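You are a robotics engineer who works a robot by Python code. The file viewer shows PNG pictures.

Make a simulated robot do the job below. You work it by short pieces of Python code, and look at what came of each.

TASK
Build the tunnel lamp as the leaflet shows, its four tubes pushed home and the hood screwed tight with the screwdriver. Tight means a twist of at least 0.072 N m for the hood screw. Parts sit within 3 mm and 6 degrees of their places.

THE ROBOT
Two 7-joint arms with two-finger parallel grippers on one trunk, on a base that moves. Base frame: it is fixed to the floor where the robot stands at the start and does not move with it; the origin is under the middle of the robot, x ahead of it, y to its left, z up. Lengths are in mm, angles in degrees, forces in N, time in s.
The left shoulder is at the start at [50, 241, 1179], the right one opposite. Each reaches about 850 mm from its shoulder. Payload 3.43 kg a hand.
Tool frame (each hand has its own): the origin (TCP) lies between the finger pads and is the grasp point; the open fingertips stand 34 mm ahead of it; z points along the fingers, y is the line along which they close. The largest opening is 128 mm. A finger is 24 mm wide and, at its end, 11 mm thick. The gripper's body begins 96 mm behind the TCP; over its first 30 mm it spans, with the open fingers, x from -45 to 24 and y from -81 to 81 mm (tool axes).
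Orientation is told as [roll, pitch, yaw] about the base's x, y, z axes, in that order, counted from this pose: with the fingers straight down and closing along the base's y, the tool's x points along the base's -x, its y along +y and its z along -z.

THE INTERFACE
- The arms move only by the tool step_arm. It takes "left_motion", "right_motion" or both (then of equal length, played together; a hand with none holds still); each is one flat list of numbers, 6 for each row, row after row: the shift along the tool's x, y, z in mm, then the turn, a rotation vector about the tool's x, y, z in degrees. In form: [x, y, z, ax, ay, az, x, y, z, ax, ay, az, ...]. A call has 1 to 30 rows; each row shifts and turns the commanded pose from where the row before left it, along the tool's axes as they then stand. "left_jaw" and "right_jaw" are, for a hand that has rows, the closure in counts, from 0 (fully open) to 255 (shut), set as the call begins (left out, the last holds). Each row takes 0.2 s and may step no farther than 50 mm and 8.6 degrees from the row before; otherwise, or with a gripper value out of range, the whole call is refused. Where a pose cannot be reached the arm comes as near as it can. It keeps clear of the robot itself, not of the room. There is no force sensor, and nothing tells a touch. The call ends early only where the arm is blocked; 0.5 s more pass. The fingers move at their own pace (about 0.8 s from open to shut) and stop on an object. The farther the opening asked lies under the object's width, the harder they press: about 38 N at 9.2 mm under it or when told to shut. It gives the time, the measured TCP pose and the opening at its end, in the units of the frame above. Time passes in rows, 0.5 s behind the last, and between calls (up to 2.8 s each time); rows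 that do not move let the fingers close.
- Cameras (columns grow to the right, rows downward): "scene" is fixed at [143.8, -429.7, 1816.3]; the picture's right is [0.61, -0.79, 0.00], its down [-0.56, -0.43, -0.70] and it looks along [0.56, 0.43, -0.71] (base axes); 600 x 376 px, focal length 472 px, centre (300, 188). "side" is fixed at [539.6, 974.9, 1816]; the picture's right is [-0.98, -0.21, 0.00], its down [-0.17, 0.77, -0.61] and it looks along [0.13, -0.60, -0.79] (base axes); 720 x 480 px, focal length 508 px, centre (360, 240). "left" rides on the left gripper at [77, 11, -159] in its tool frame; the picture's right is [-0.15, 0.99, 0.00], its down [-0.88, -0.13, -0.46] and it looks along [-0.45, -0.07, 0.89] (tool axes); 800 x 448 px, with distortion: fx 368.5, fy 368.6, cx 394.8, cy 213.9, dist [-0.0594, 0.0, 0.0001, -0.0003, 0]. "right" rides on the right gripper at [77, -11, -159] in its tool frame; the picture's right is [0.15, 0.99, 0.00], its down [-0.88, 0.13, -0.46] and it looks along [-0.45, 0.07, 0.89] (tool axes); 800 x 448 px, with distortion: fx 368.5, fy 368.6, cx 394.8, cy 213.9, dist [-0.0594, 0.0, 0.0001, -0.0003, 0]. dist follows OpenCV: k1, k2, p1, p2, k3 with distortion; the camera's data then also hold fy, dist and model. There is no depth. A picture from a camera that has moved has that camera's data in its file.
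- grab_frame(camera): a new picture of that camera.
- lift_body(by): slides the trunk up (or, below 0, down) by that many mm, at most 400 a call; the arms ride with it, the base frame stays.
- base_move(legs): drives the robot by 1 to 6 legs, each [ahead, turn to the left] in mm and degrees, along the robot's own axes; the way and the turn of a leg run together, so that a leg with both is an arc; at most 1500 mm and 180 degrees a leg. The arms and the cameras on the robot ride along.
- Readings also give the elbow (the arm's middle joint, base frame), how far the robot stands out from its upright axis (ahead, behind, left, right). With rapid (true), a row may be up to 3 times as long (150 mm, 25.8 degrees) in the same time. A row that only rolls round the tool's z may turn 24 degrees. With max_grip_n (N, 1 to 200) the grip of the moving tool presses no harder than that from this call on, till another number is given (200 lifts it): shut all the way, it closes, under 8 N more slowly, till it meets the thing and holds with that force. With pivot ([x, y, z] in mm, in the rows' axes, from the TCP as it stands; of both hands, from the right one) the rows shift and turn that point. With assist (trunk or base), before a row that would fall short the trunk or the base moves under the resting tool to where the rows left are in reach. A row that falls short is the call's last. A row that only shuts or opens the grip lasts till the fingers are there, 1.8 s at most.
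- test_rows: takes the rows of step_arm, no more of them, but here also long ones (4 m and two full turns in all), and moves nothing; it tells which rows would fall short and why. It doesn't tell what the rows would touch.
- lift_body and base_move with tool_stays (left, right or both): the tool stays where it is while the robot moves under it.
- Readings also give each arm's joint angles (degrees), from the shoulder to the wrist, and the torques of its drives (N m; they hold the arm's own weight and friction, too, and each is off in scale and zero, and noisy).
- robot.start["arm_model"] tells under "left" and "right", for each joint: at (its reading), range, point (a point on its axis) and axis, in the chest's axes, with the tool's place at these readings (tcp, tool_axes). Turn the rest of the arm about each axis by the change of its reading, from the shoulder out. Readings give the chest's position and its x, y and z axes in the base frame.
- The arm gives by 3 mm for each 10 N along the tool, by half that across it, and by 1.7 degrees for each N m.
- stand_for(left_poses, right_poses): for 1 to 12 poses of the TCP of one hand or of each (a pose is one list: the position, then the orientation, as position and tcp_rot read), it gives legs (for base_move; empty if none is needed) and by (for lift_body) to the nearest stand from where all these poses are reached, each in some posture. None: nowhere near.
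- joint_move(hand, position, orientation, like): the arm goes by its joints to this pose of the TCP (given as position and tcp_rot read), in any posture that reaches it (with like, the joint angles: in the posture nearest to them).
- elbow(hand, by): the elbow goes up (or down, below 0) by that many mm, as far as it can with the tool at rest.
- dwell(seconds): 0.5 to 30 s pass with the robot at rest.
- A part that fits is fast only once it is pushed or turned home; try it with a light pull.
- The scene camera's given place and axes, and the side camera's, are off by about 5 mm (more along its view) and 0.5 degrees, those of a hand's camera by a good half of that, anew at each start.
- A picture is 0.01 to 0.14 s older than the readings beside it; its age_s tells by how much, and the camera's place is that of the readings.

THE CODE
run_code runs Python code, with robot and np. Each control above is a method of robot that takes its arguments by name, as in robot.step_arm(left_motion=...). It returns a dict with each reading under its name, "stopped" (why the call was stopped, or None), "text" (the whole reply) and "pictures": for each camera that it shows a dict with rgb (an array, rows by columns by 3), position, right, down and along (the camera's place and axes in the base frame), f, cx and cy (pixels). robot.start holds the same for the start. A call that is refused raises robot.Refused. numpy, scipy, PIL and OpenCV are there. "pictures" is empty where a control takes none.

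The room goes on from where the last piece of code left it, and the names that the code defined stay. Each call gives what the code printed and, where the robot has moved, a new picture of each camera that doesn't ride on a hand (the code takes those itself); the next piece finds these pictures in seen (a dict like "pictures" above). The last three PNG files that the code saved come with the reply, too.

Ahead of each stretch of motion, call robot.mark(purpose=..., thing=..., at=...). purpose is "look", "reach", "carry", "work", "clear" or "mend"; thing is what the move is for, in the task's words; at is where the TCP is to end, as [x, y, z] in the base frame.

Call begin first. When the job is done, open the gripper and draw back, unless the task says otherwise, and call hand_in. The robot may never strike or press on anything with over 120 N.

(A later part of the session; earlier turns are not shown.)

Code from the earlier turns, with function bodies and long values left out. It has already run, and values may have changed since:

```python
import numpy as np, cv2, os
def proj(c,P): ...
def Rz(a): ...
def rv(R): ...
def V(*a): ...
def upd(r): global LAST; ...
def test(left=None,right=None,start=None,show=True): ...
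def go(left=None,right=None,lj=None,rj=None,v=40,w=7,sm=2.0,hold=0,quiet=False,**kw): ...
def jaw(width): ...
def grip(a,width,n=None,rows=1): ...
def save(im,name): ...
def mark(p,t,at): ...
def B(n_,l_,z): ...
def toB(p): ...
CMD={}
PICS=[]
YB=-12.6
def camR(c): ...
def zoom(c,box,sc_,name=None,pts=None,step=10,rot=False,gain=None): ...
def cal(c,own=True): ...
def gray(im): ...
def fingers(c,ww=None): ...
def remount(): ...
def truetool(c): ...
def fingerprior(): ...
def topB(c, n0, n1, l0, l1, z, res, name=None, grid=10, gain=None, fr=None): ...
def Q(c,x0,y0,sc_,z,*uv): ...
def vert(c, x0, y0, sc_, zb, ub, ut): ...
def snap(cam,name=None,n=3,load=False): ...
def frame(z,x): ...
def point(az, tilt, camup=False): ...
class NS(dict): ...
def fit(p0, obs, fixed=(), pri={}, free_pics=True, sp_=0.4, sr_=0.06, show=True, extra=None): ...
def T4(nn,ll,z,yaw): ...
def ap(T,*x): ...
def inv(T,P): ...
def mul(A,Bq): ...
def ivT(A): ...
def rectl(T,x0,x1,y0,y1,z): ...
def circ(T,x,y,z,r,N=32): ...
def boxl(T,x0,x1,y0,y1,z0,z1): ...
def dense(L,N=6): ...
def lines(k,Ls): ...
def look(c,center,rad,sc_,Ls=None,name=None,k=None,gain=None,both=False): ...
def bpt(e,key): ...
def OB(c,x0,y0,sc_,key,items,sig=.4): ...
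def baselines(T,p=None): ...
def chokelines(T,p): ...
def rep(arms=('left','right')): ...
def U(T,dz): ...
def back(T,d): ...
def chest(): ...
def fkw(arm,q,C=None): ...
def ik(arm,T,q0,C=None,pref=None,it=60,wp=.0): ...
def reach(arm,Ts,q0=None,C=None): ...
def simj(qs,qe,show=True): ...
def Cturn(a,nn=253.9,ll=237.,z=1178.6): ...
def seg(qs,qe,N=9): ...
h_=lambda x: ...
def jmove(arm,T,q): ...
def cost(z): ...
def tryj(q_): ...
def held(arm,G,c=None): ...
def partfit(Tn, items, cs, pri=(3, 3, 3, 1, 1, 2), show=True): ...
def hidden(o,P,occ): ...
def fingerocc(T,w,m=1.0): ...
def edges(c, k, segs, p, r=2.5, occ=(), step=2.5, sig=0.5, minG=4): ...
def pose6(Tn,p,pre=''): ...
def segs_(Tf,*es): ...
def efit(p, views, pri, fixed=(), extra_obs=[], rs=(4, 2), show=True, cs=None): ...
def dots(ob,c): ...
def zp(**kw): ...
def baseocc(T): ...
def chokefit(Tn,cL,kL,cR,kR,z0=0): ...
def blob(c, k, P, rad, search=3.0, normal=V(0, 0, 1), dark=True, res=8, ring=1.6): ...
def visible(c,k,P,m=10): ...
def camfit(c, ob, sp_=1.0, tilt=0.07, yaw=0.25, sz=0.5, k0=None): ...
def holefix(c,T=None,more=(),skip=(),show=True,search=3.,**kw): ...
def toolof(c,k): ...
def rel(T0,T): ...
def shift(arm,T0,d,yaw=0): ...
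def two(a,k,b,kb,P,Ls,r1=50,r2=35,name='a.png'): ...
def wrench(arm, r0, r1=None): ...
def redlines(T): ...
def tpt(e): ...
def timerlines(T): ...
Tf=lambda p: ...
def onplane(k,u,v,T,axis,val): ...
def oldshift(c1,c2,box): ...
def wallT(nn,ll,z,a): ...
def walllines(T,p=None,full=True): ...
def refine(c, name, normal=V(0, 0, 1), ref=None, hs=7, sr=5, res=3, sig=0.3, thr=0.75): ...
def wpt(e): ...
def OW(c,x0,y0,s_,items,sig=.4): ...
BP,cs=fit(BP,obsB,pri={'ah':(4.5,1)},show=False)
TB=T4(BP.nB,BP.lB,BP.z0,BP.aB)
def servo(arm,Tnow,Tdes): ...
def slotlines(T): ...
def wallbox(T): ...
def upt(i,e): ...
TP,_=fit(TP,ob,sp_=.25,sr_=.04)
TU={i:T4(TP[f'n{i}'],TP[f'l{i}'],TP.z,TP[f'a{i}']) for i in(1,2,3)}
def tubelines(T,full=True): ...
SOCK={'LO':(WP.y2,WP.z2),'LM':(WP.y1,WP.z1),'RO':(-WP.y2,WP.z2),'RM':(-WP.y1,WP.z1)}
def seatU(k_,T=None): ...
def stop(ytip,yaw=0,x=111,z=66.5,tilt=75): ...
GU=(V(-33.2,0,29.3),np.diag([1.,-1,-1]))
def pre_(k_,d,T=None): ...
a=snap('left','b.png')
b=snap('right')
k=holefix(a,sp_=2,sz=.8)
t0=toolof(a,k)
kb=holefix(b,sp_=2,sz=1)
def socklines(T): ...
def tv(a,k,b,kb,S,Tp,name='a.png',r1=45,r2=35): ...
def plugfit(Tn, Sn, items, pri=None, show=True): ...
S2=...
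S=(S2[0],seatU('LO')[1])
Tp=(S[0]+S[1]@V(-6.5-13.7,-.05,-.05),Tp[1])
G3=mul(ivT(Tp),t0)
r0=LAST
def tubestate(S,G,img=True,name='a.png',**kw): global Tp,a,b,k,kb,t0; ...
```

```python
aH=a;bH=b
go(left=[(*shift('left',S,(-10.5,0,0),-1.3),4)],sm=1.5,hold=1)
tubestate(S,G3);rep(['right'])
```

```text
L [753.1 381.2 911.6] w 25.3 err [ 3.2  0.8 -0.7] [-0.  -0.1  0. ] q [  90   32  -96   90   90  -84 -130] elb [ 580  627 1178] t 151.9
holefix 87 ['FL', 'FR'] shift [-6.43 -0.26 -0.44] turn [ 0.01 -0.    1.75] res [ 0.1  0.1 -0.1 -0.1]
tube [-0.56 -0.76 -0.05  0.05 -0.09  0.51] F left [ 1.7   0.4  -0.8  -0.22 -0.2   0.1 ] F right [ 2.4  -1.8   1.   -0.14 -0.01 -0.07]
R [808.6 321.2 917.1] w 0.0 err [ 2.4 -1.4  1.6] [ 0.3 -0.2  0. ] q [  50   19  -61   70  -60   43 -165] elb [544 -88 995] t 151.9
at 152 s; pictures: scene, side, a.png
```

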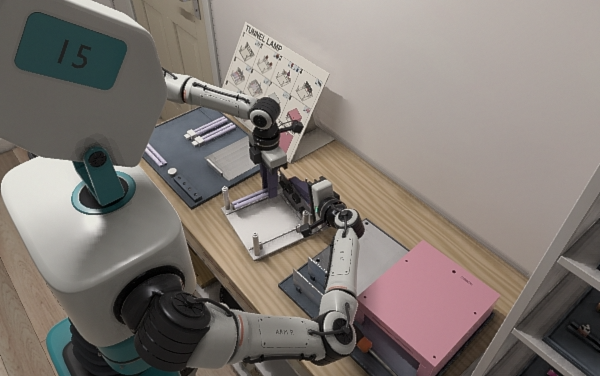

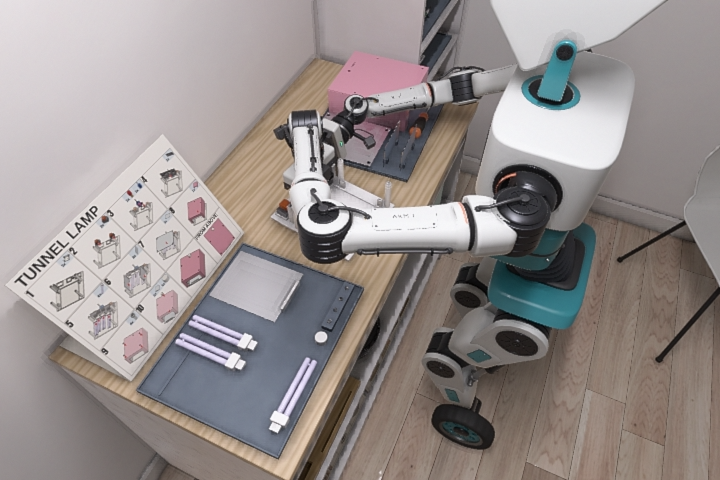

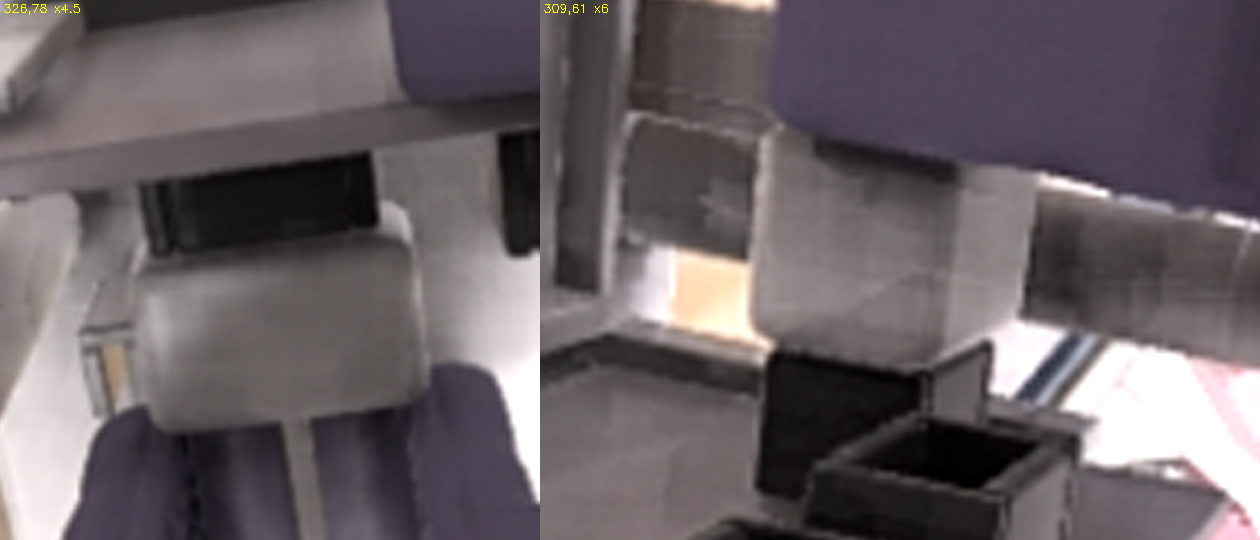

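```python
go(left=[(*shift('left',S,(-3.5,0,0)),3)],sm=1.2,hold=1)
tubestate(S,G3,img=False)
print('socket vs cap in left picture',oldshift(aH,a,(358,112,412,135)),oldshift(aH,a,(358,140,420,175)))
```

```text
L [749.6 381.  911.8] w 25.5 err [ 3.2  0.1 -0.5] [ 0.1 -0.3  0.2] q [  90   32  -97   92   90  -84 -129] elb [ 577  628 1180] t 152.8
holefix 89 ['FL', 'FR'] shift [-3.81 -0.22 -0.74] turn [ 0.01 -0.    1.48] res [ 0.1  0.  -0.1 -0.1]
tube [-1.37 -1.18  0.19  0.06 -0.32  0.44] F left [ 5.6  -1.4  -2.   -0.05 -0.2   0.15] F right [-0.9  -1.3   0.7  -0.1  -0.07 -0.13]
no holes
socket vs cap in left picture (array([-1.04, -1.25], dtype=float32), 0.98) (array([-0.36, -0.14], dtype=float32), 0.98)
at 153 s; pictures: scene, side
```

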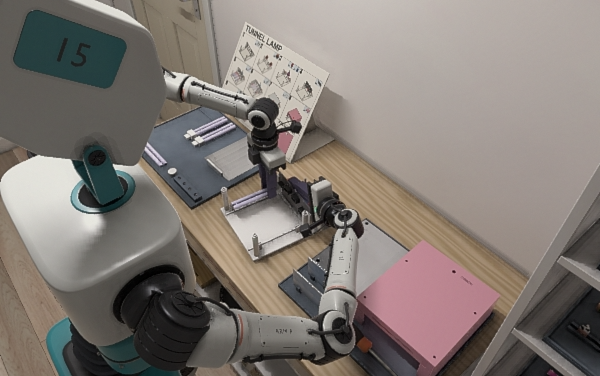

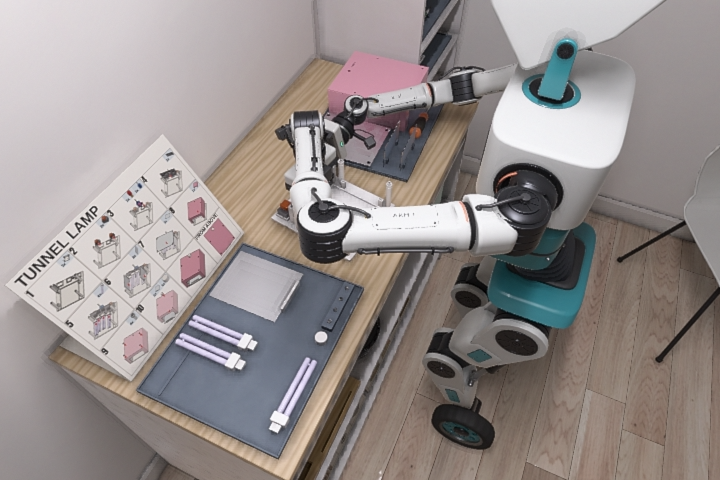

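```python
for i in(83,87,89): print(i,oldshift(aH,PICS[i],(358,112,412,135))[0]-oldshift(aH,PICS[i],(358,140,420,175))[0])
def gapview(ids,ref,box,s_=7,gain=(0,150)):
    o=[]
    for i in ids:
        x0,y0,x1,y1=box;r=cv2.matchTemplate(gray(PICS[i]['rgb'])[y0-25:y1+25,x0-25:x1+25],gray(PICS[ref]['rgb'])[y0:y1,x0:x1],cv2.TM_CCOEFF_NORMED);_,m,_,(u,v)=cv2.minMaxLoc(r)
        o.append(zoom(PICS[i],(x0+u-25-3,y0+v-25-45,x1+u-25+5,y1+v-25),s_,gain=gain))
    return np.hstack(o)
save(gapview((84,86,88,90),86,(342,120,385,142)),'a.png')
```

```text
83 [-0.7  -1.43]
87 [-0.23 -0.52]
89 [-0.67 -1.11]
at 153 s; pictures: a.png
```

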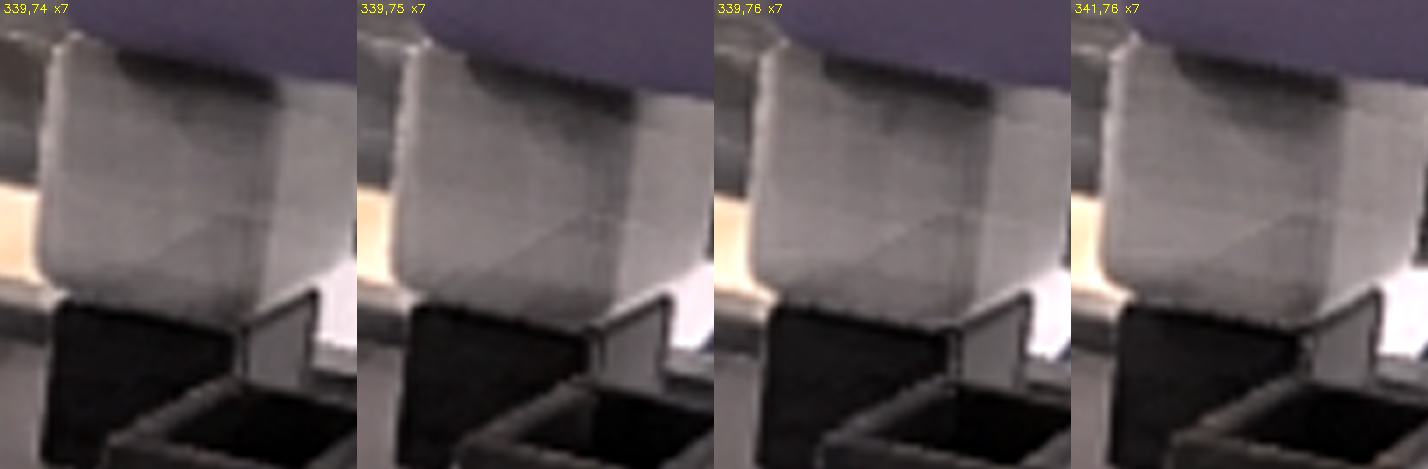

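```python
import os,glob,inspect
fs=sorted(glob.glob('/workdir/runs/start0/lib*.py'));print([(os.path.basename(f),os.path.getsize(f)) for f in fs])
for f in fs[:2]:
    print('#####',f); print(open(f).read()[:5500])
```

```text
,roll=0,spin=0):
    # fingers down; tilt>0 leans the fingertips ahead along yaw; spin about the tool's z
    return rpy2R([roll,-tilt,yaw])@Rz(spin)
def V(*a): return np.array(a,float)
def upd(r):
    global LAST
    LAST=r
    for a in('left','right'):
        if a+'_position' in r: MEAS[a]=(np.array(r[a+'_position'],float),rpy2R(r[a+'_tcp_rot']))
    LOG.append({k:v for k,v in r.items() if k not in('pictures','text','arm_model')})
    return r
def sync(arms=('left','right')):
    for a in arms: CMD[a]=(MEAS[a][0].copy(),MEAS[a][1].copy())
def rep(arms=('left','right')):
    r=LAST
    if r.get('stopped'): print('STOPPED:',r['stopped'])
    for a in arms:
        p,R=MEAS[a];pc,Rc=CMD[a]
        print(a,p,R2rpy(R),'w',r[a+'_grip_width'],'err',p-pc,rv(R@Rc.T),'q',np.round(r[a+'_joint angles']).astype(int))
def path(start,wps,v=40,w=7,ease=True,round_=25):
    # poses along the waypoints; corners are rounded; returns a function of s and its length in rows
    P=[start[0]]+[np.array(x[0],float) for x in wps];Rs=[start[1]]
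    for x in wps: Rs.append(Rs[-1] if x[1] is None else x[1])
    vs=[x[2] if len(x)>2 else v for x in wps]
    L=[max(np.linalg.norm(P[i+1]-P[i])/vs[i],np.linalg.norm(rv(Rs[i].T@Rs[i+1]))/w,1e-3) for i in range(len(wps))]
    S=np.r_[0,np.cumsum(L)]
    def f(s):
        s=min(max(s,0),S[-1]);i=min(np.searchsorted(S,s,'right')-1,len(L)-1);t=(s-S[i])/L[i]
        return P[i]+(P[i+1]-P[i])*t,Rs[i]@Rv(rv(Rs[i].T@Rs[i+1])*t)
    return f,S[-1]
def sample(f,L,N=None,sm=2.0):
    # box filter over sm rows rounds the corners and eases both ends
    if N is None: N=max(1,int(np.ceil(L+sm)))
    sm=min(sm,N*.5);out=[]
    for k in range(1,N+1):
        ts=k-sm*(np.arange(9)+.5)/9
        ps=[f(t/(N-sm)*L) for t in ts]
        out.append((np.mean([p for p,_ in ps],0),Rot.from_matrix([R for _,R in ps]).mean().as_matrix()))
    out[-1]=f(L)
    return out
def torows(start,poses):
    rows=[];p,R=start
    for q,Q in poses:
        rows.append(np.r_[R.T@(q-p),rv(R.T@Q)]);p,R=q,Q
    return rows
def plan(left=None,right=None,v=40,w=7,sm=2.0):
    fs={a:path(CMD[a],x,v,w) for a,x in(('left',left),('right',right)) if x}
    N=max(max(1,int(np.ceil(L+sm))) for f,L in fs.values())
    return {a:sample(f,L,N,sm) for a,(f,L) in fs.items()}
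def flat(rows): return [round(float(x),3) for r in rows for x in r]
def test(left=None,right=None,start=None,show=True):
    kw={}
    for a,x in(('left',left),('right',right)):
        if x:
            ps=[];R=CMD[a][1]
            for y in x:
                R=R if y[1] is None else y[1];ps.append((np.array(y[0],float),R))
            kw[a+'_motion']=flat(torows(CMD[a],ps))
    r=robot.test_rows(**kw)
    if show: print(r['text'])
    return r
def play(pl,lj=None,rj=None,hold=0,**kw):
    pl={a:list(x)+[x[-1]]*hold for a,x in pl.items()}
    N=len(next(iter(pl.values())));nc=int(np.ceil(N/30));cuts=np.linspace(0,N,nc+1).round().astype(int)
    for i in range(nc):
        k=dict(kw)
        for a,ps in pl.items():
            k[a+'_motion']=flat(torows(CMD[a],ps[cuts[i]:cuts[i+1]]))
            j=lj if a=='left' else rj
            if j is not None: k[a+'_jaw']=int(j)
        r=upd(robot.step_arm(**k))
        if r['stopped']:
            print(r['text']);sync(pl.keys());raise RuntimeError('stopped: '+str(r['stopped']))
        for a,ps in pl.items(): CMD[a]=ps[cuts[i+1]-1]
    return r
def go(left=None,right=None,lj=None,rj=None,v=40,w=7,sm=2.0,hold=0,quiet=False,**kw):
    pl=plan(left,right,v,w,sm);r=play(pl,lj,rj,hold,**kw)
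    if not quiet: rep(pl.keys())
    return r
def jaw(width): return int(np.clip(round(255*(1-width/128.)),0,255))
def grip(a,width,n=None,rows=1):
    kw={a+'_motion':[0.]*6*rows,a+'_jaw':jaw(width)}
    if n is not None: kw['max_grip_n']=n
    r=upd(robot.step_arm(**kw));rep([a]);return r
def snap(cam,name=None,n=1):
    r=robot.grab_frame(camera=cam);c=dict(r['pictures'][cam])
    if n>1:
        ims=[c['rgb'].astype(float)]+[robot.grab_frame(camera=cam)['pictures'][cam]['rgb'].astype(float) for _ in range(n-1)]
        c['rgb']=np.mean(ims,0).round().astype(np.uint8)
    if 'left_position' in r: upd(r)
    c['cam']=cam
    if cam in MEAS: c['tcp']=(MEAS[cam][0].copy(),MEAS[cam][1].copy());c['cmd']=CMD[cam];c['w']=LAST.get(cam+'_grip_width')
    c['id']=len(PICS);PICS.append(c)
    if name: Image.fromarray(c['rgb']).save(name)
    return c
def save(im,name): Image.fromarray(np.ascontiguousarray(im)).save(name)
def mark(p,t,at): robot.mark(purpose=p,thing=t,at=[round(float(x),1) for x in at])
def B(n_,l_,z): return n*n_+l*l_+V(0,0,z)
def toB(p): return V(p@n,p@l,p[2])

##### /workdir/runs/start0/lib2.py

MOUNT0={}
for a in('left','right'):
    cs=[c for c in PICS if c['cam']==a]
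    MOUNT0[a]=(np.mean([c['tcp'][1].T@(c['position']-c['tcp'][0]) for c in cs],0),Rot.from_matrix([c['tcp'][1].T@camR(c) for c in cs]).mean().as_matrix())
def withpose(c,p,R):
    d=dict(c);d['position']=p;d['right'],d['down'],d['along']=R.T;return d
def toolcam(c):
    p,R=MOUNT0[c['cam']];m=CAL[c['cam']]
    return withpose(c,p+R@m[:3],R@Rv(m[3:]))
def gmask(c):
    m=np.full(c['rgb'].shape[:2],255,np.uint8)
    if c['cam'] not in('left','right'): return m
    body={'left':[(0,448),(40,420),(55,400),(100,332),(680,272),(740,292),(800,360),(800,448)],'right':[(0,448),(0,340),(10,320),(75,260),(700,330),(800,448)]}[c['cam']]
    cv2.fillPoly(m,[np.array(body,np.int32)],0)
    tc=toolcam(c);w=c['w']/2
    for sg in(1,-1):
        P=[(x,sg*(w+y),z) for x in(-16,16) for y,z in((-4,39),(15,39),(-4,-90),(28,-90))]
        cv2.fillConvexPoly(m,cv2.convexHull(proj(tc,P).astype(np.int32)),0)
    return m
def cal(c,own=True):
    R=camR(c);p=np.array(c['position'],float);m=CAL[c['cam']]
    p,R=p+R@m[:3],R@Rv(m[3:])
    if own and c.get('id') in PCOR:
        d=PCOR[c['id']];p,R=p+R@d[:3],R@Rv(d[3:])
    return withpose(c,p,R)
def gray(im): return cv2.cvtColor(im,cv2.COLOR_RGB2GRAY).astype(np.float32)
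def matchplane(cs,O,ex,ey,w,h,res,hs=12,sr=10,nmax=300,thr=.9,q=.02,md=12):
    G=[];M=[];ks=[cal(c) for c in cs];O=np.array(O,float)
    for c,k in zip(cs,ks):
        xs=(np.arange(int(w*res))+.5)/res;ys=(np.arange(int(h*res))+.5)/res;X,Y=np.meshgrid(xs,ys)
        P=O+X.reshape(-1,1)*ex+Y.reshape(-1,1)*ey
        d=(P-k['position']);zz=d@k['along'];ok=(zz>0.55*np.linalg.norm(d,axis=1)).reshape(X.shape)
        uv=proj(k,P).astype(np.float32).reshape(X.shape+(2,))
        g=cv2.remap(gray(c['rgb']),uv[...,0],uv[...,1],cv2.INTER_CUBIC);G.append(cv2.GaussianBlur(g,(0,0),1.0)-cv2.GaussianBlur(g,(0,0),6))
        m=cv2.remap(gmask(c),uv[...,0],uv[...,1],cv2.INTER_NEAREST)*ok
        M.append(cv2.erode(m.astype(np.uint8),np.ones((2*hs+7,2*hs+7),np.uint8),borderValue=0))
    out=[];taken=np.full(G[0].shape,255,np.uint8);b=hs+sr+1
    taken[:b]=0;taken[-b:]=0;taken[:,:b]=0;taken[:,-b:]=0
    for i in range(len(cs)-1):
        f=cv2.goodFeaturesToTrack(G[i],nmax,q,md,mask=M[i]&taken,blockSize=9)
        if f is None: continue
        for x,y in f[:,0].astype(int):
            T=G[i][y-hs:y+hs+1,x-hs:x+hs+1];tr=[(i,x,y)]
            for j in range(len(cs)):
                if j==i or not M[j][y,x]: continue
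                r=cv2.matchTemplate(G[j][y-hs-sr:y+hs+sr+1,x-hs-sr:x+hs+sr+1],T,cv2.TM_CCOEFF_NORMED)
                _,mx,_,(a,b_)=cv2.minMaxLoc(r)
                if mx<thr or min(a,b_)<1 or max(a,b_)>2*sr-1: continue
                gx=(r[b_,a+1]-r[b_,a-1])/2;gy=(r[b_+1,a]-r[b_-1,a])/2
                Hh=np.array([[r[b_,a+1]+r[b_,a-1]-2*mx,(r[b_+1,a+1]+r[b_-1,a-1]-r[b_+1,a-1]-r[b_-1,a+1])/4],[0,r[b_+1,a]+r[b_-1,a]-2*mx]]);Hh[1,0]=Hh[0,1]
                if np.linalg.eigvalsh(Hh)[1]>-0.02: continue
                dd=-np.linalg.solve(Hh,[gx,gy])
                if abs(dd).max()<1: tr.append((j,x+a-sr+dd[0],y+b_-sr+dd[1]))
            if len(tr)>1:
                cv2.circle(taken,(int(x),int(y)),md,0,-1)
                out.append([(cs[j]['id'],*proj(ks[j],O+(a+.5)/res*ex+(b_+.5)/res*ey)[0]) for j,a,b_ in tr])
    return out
at 153 s; pictures: none, as the robot has not moved
```

```python
print([(os.path.basename(f),os.path.getsize(f)) for f in fs])
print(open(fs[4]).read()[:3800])
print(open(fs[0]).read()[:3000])
```

```text
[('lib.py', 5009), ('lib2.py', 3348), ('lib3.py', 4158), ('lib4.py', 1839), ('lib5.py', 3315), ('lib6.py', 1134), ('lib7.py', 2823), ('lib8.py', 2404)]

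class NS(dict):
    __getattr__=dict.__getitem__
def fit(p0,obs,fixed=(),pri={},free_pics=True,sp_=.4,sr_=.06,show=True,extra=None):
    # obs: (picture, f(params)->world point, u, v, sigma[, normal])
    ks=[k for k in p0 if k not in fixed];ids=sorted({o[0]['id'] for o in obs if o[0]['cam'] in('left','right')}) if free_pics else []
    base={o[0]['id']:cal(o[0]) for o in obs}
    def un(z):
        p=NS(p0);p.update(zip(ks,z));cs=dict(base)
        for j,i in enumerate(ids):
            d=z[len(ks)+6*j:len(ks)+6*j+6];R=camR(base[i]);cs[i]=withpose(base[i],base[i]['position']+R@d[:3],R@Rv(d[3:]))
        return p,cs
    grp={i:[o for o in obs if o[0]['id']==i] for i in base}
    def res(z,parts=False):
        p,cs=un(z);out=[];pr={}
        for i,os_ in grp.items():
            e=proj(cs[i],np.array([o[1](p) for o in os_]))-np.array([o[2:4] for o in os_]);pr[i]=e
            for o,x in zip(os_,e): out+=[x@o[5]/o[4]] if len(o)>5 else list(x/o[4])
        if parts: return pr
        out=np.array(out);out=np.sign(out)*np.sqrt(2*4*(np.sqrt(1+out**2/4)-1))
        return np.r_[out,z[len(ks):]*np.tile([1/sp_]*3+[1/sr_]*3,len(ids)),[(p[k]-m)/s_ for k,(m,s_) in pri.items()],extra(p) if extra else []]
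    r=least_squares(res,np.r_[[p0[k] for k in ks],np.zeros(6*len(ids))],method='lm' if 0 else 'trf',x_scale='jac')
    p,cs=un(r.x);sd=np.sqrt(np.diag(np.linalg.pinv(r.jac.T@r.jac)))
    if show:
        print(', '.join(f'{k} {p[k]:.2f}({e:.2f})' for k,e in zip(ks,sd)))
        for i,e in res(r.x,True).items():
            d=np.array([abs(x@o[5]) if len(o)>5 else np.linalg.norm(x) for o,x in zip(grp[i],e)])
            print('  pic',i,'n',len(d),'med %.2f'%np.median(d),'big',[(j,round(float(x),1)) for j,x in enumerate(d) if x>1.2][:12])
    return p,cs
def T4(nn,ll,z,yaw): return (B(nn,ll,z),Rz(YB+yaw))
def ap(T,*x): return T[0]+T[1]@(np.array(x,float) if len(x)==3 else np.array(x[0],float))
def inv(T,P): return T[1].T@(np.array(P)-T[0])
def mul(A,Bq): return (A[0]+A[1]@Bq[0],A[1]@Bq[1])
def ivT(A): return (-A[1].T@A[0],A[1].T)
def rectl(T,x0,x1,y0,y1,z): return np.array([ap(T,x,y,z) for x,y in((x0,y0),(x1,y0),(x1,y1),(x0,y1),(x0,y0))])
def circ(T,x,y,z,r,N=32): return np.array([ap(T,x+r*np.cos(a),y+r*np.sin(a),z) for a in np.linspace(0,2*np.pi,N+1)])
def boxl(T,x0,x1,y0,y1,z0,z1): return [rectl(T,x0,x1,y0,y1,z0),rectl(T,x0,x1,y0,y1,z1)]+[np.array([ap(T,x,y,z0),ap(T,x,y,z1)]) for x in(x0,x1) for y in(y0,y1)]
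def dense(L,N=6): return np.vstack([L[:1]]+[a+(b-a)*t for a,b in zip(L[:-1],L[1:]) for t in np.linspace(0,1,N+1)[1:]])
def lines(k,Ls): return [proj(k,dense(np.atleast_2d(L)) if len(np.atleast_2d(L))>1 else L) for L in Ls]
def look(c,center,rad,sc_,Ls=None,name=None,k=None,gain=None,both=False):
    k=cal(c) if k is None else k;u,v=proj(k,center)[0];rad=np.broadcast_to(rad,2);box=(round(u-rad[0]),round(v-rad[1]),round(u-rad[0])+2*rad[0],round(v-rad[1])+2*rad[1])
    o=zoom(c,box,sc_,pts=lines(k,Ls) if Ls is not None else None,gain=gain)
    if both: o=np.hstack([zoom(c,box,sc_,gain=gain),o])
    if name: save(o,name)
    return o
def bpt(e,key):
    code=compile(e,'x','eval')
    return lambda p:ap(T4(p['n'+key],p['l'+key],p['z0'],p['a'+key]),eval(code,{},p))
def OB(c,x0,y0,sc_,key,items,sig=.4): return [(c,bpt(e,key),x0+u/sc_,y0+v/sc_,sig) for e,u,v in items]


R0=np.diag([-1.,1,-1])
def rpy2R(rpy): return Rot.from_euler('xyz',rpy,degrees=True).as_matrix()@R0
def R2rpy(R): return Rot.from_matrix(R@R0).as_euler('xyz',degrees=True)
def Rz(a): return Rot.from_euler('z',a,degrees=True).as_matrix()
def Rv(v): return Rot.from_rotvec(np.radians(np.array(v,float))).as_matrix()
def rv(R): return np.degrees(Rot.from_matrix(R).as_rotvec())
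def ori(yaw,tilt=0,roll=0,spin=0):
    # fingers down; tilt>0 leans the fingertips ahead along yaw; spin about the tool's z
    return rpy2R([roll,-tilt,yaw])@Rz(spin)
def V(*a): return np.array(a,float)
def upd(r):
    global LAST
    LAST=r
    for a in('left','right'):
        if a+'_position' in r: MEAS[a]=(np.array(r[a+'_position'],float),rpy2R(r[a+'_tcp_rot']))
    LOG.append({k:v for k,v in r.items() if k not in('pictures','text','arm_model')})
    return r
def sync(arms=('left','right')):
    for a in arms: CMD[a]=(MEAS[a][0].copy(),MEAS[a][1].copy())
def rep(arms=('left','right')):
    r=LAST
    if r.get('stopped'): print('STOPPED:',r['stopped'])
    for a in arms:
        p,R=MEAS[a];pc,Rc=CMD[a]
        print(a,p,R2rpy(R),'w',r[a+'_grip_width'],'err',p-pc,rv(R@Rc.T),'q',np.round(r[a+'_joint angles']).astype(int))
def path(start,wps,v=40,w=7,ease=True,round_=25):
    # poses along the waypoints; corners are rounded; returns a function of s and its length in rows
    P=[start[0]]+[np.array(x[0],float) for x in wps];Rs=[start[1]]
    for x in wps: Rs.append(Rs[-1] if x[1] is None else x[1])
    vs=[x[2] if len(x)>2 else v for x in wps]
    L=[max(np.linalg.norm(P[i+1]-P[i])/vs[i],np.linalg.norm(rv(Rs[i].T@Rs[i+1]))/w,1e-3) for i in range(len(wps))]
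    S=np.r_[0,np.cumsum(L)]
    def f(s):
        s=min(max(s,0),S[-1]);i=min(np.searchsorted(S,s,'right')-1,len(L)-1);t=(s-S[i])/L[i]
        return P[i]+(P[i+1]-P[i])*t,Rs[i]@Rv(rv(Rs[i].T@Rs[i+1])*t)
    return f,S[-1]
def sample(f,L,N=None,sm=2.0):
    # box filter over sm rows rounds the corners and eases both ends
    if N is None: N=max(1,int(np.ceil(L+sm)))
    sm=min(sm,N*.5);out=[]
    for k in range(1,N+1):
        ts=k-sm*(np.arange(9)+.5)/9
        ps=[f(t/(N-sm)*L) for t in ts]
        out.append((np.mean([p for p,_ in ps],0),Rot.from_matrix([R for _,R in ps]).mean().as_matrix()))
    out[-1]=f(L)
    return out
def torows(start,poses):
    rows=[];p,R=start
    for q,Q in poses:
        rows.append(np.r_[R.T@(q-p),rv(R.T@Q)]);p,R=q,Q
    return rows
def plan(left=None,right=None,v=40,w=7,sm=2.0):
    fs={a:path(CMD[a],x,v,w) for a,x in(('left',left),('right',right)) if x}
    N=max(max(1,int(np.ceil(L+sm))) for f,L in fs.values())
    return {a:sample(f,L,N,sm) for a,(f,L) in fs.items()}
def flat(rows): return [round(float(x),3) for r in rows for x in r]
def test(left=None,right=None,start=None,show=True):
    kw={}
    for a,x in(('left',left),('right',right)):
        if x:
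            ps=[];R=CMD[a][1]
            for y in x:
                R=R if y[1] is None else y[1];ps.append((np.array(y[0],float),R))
at 153 s; pictures: none, as the robot has not moved
```

```python
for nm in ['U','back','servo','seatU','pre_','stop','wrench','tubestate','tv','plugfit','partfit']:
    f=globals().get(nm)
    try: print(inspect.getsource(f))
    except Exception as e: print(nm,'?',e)
rep()
print(toB(CMD['left'][0]),toB(CMD['right'][0]))
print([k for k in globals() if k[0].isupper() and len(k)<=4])
```

```text
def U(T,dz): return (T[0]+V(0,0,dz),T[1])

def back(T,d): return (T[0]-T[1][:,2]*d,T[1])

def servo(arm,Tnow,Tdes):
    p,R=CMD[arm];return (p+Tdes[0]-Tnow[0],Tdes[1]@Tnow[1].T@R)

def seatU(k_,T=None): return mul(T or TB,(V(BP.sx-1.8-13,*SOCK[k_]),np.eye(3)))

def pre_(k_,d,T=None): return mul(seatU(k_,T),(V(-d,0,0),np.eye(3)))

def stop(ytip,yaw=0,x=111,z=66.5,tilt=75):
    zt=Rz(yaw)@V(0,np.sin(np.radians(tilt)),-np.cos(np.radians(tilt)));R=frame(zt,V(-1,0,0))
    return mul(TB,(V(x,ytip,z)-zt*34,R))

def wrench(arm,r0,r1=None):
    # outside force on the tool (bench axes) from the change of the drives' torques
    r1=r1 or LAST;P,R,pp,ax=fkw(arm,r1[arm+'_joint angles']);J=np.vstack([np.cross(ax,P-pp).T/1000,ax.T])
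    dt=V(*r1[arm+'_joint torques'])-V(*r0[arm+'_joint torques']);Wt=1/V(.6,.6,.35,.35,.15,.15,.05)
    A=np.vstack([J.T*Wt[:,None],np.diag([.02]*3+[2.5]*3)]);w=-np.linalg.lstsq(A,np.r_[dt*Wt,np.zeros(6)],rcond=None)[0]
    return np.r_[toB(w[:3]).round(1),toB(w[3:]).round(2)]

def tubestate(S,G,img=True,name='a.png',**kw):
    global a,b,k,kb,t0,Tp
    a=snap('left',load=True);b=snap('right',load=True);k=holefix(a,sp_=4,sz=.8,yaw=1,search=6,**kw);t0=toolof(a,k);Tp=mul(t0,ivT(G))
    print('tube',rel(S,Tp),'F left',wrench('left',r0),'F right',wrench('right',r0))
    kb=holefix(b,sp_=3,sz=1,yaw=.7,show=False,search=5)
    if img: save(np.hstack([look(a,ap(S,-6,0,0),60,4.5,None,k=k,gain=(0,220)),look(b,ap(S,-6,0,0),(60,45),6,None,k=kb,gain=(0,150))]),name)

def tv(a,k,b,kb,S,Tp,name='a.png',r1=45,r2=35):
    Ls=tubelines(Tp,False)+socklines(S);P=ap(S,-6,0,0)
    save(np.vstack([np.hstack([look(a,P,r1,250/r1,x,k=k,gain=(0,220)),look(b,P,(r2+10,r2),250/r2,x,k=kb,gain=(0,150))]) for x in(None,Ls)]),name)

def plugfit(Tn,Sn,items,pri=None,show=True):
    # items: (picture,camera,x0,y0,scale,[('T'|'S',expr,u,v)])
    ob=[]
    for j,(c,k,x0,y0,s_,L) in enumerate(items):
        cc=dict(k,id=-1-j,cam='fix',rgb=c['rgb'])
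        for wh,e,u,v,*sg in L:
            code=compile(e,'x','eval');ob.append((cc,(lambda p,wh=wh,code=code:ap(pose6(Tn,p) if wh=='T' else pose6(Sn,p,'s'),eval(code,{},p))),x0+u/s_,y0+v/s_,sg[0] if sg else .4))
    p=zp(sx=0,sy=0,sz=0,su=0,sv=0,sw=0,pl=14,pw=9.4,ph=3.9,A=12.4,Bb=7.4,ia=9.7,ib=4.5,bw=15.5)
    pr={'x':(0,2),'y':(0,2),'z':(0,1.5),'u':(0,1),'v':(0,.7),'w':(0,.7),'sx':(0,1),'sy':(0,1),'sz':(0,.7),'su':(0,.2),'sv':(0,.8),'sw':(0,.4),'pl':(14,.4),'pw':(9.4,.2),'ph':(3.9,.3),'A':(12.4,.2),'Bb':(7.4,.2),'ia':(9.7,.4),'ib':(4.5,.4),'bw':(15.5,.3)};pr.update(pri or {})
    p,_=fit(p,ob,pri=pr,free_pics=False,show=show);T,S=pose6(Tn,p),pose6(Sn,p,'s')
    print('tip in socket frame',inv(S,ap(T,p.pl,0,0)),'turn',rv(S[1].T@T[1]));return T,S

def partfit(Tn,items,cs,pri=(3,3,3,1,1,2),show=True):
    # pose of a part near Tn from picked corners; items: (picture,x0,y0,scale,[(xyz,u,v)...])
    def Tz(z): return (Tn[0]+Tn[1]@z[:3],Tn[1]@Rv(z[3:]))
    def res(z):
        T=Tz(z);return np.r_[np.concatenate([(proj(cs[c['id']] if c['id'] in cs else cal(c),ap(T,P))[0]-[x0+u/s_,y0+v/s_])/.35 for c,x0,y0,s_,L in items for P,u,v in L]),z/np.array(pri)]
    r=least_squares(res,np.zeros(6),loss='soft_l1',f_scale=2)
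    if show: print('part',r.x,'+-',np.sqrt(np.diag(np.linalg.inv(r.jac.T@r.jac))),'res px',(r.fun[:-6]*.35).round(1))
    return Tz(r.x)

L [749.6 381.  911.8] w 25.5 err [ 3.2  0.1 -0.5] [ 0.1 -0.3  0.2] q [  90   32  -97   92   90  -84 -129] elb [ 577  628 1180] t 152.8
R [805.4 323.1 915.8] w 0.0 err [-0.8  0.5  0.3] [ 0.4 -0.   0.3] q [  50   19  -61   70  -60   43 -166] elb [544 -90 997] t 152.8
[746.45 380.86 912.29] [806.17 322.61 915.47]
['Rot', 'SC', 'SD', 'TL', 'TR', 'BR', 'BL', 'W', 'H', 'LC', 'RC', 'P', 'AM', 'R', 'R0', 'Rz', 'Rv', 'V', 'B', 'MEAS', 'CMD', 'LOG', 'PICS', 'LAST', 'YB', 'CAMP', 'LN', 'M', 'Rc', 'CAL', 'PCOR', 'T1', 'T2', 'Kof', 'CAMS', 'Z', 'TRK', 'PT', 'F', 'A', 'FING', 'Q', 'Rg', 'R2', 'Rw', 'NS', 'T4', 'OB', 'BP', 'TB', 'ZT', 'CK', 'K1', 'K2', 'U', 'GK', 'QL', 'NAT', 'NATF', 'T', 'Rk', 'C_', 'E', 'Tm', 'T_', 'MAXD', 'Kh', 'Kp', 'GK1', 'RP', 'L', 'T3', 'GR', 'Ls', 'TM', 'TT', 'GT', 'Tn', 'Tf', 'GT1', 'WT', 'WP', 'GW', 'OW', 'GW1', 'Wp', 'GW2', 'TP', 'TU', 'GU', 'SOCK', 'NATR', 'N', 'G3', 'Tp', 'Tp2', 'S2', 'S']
at 153 s; pictures: none, as the robot has not moved
```

```python
a=snap('left','a.png',load=True) if 'load' in inspect.signature(snap).parameters else snap('left','a.png')
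b=snap('right','b.png');c=snap('side','c.png')
print(a['id'],b['id'],c['id'])
```

```text
91 92 93
at 153 s; pictures: a.png, b.png, c.png
```

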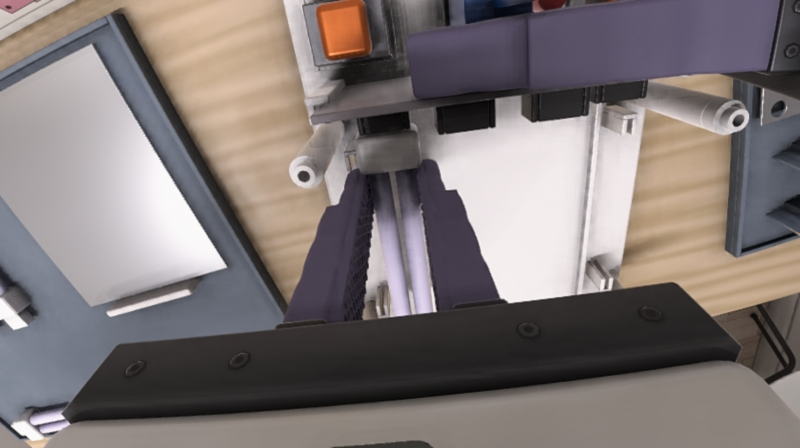

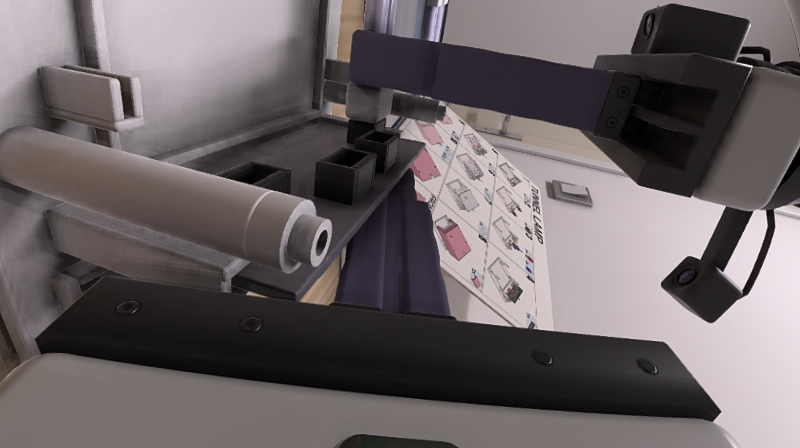

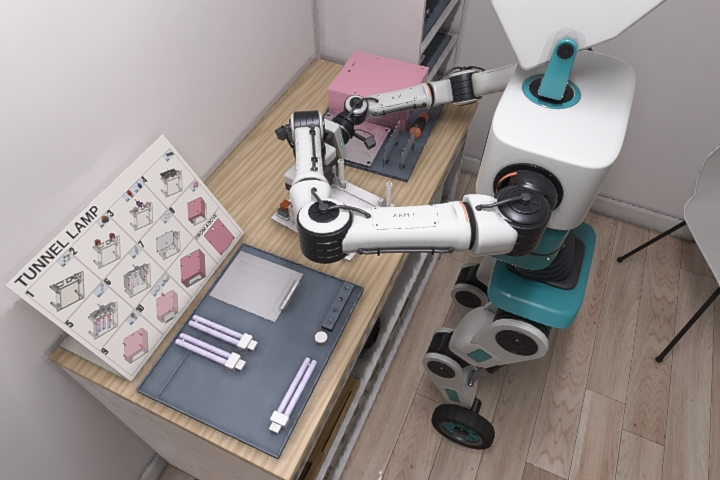

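```python
def kT(k): return (np.array(k['position'],float),camR(k))
def tb_from(c,k,T=None):
    # base pose in the room, given camera k found relative to T
    T=T or TB;Tn=mul(mul(kT(cal(c)),ivT(kT(k))),T);return Tn
def flatT(Tn,z=None):
    p=toB(Tn[0]);yaw=np.degrees(np.arctan2(Tn[1][1,0],Tn[1][0,0]))-YB
    return V(p[0],p[1],p[2] if z is None else z,yaw)
b=snap('right',load=True)
k=holefix(a,sp_=5,sz=.6,yaw=2,search=7);print(flatT(tb_from(a,k)))
kb=holefix(b,sp_=5,sz=.6,yaw=2,search=7);print(flatT(tb_from(b,kb)))
print(flatT(TB),SOCK,S[0]-seatU('LO')[0],G3,TP)
S_=seatU('LO')
save(np.hstack([look(a,ap(S_,-6,0,0),45,6,None,k=k,gain=(0,220)),look(b,ap(S_,-6,0,0),(45,27),10,None,k=kb,gain=(0,150))]),'a.png')
```

```text
holefix 91 ['FL', 'FR'] shift [-3.81 -0.2  -0.74] turn [ 0.02 -0.    1.48] res [ 0.2 -0.  -0.2 -0.1]
[695.86 331.41 841.91  -8.91]
no holes
[693.34 329.88 841.15  -7.43]
[693.34 329.88 841.15  -7.43] {'LO': (np.float64(57.320703001325704), np.float64(41.34771971652405)), 'LM': (np.float64(20.431226235875805), np.float64(59.25418868442965)), 'RO': (np.float64(-57.320703001325704), np.float64(41.34771971652405)), 'RM': (np.float64(-20.431226235875805), np.float64(59.25418868442965))} [0.13 0.44 0.58] (array([-33.23,   0.61,  27.93]), array([[ 1., -0., -0.],
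       [ 0., -1., -0.],
       [ 0., -0., -1.]])) {'z': np.float64(847.3255568925753), 'pl': np.float64(14.240395852823152), 'pw': np.float64(9.402263699694135), 'ph': np.float64(3.691305235135563), 'gl': np.float64(144.58582666014314), 'gy': np.float64(7.460171927322583), 'n1': np.float64(720.3184533933116), 'l1': np.float64(732.084657950091), 'a1': np.float64(181.43652516387567), 'n2': np.float64(718.9901502336262), 'l2': np.float64(778.8496603821974), 'a2': np.float64(181.65124210087018), 'n3': np.float64(716.8007837521664), 'l3': np.float64(872.6035178637969), 'a3': np.float64(181.89574462487832)}
at 153 s; pictures: a.png
```

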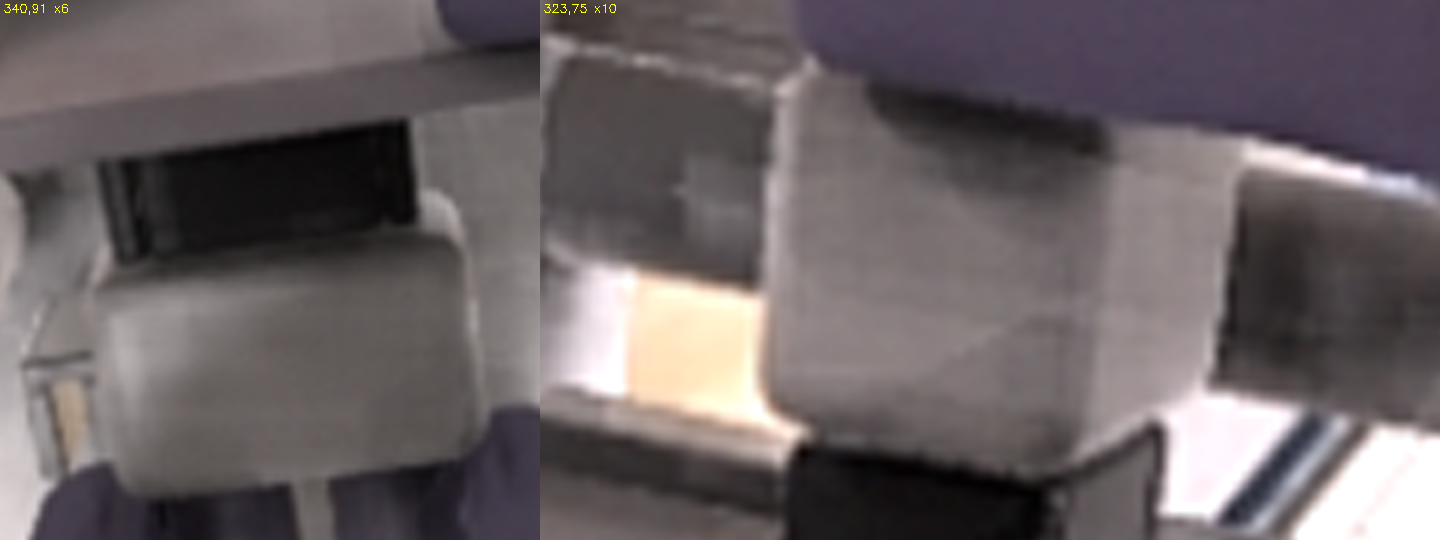

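```python
TB=T4(695.86,331.41,841.15,-8.91)
g2=mul(TU[2],GU);p0,Rc=CMD['left']
wp=[(p0+V(0,0,75),Rc,30),(B(725,600,995),Rz(-95)@g2[1]),U(g2,70),(*U(g2,30),25)]
test(left=wp)
mark('clear','first tube',p0+V(0,0,75))
r=grip('left',37)
mark('reach','second tube',g2[0])
go(left=wp,v=45,w=8)
a=snap('left')
print(rel(U(g2,30),truetool(a)))
save(np.hstack([a['rgb'][:,100:700],look(a,ap(TU[2],-10,0,0),56,4,tubelines(TU[2]))]),'a.png')
```

```text
every row is in reach
L [746.4 380.6 910.9] w 37.5 err [-0.1 -0.3 -1.4] [-0.1 -0.3  0.1] q [  90   33  -96   92   90  -84 -129] elb [ 577  627 1181] t 153.6
L [752.6 780.1 904.4] w 37.5 err [ 0.4  0.2 -2.2] [-0.2 -0.1 -0.2] q [ 89  65 -97  63  93 -83  -1] elb [ 457  751 1175] t 160.0
[ 0.08 -0.09  2.36  0.22 -0.06  0.09]
at 160 s; pictures: scene, side, a.png
```

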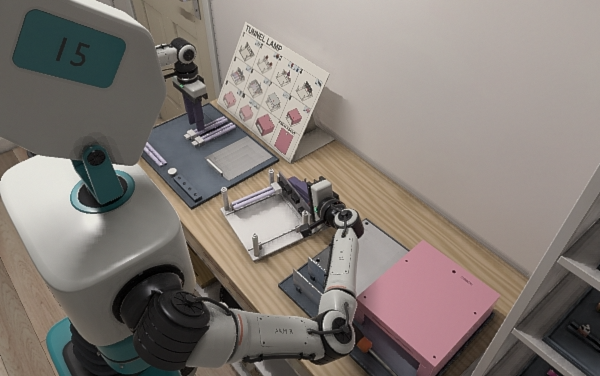

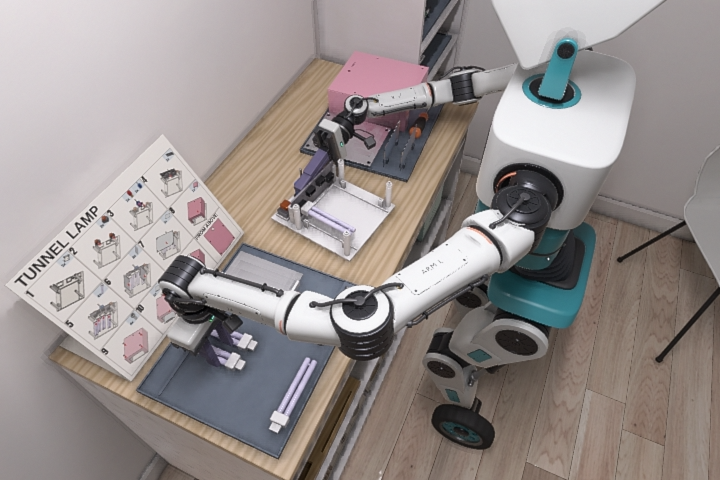

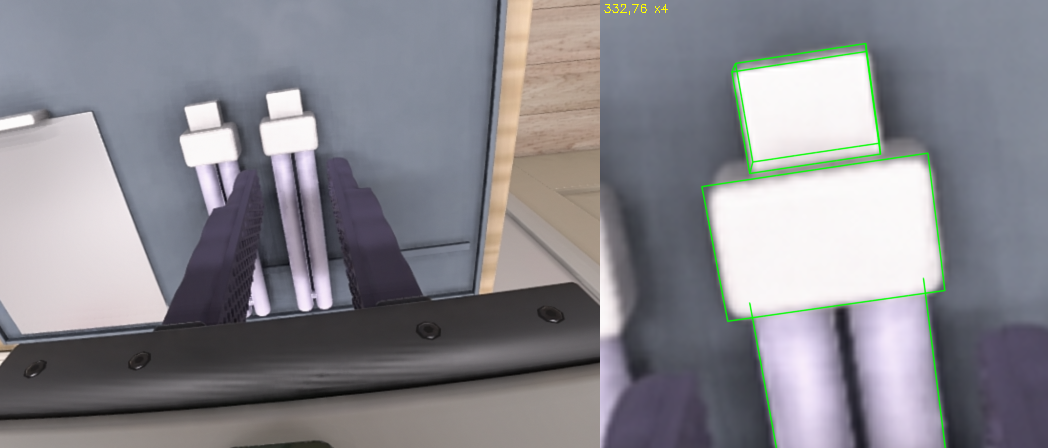

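```python
tg=servo('left',truetool(a),g2)
go(left=[tg],lj=jaw(34),v=15)
a0=snap('left');print(rel(g2,truetool(a0)))
grip('left',0,n=20)
a=snap('left');tt=truetool(a);Gc=mul(ivT(TU[2]),tt);print('in hand',Gc[0],rv(Gc[1]@GU[1].T))
Tp=mul(tt,ivT((V(Gc[0][0],.61,27.93),GU[1])))
save(np.hstack([look(a0,ap(TU[2],-5,0,0),56,4,tubelines(TU[2])),look(a,ap(TU[2],-5,0,0),56,4,tubelines(TU[2])),look(a,ap(TU[2],-5,0,0),56,4,tubelines(Tp))]),'a.png')
```

```text
L [752.6 780.6 876.1] w 34.6 err [ 0.4  0.7 -2.9] [-0.4 -0.2 -0.2] q [  87   64 -100   61   95  -78   -1] elb [ 458  746 1174] t 161.1
[-0.56  0.12 -0.15  0.17 -0.05  0.12]
L [752.9 780.4 876.1] w 25.4 err [ 0.6  0.5 -2.9] [-0.1  0.1 -0.2] q [  87   63 -100   61   95  -79   -1] elb [ 462  746 1172] t 162.3
in hand [-34.08  -0.23  28.74] [-0.06 -0.25 -0.14]
at 162 s; pictures: scene, side, a.png
```

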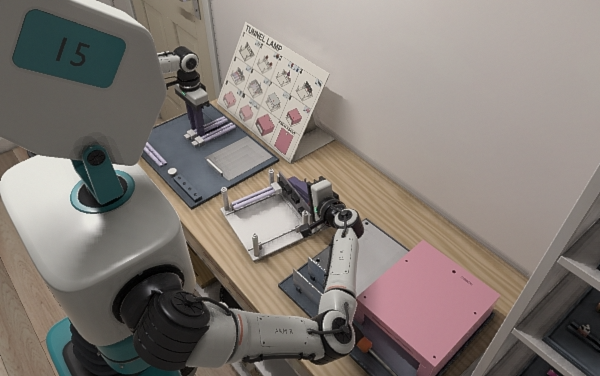

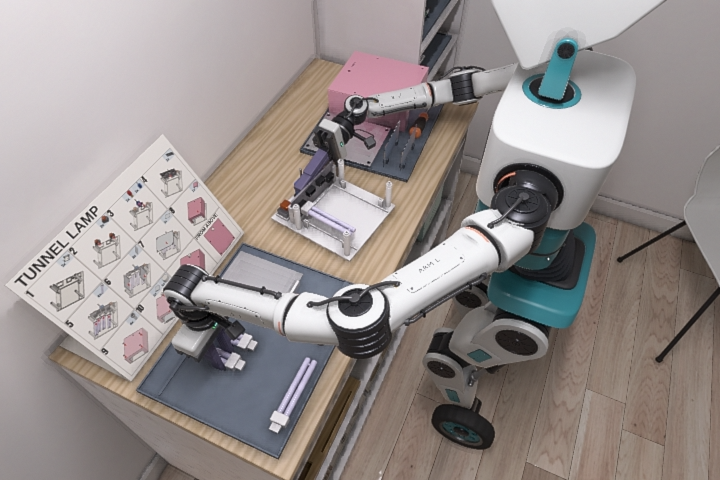

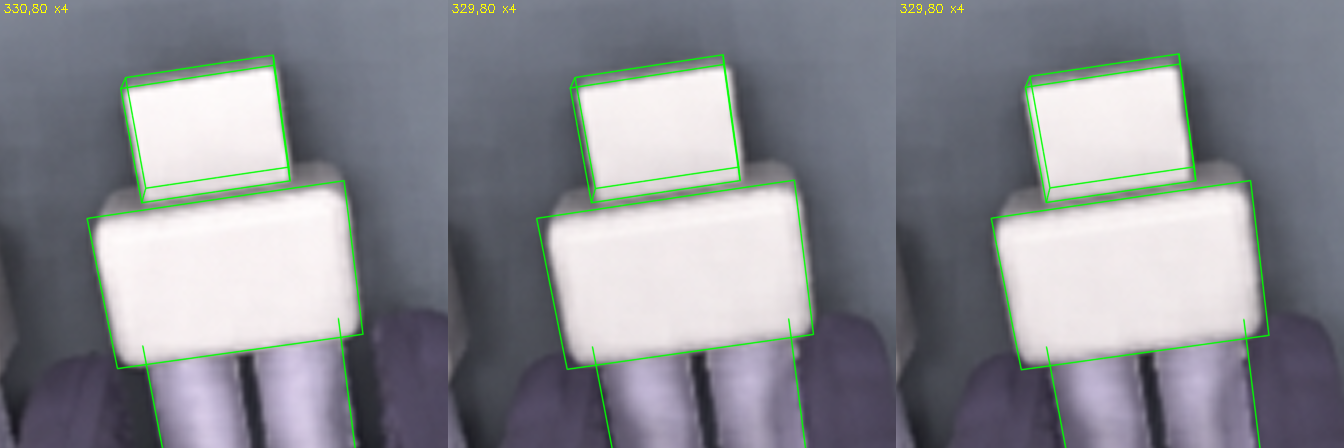

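```python
G=(V(-33.9,.5,27.9),GU[1])
SOFF=(V(0,.4,.55),np.eye(3))
def seatS(k_): return mul(seatU(k_),SOFF)
def preS(k_,d): return mul(seatS(k_),(V(-d,0,0),np.eye(3)))
key='LM';tg=mul(preS(key,20),G);p0,Rc=CMD['left']
wp=[(p0+V(0,0,95),Rc,30),(B(725,600,1000),Rz(-95)@Rc),U(tg,65),(*tg,22)]
test(left=wp)
mark('carry','second tube',mul(seatS(key),G)[0])
go(left=wp,v=45,w=8)
def precheck(key,G,d=20,name='a.png'):
    global a,b,k,kb,t0,Tp,S
    S=seatS(key);a=snap('left');b=snap('right',load=True)
    k=holefix(a,sp_=3,sz=.6,yaw=1.2,search=5);t0=toolof(a,k);Tp=mul(t0,ivT(G))
    print('base',flatT(tb_from(a,k)),'tube vs pre',rel(preS(key,d),Tp))
    kb=rfix(b);tv(a,k,b,kb,S,Tp,name)
def rfix(b):
    k=cal(b);P=ap(TB,BP.px,-BP.py,BP.ph);uv,mx,_=blob(b,k,P,2.1,6)
    print('right hole',uv,mx,proj(k,P)[0])
    return camfit(b,[(P,*uv,.25)],sp_=2,sz=1,yaw=.4)[0] if mx>20 else k
precheck(key,G)
```

```text
every row is in reach
L [724.2 351.  926.3] w 25.4 err [-0.4  2.5 -2.6] [-0.3  0.  -0.3] q [  91   30  -95   96   90  -86 -123] elb [ 583  616 1185] t 169.6
holefix 98 ['FL', 'FR'] shift [ 0.06 -1.63 -0.34] turn [0.   0.   0.08] res [ 0.1 -0.  -0.1 -0. ]
base [695.78 333.08 841.49  -8.99] tube vs pre [-0.35  0.05 -3.1  -0.23 -0.01 -0.2 ]
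right hole [320.61 238.13] 57.13475036621094 [315.52 237.94]
at 170 s; pictures: scene, side, a.png
```

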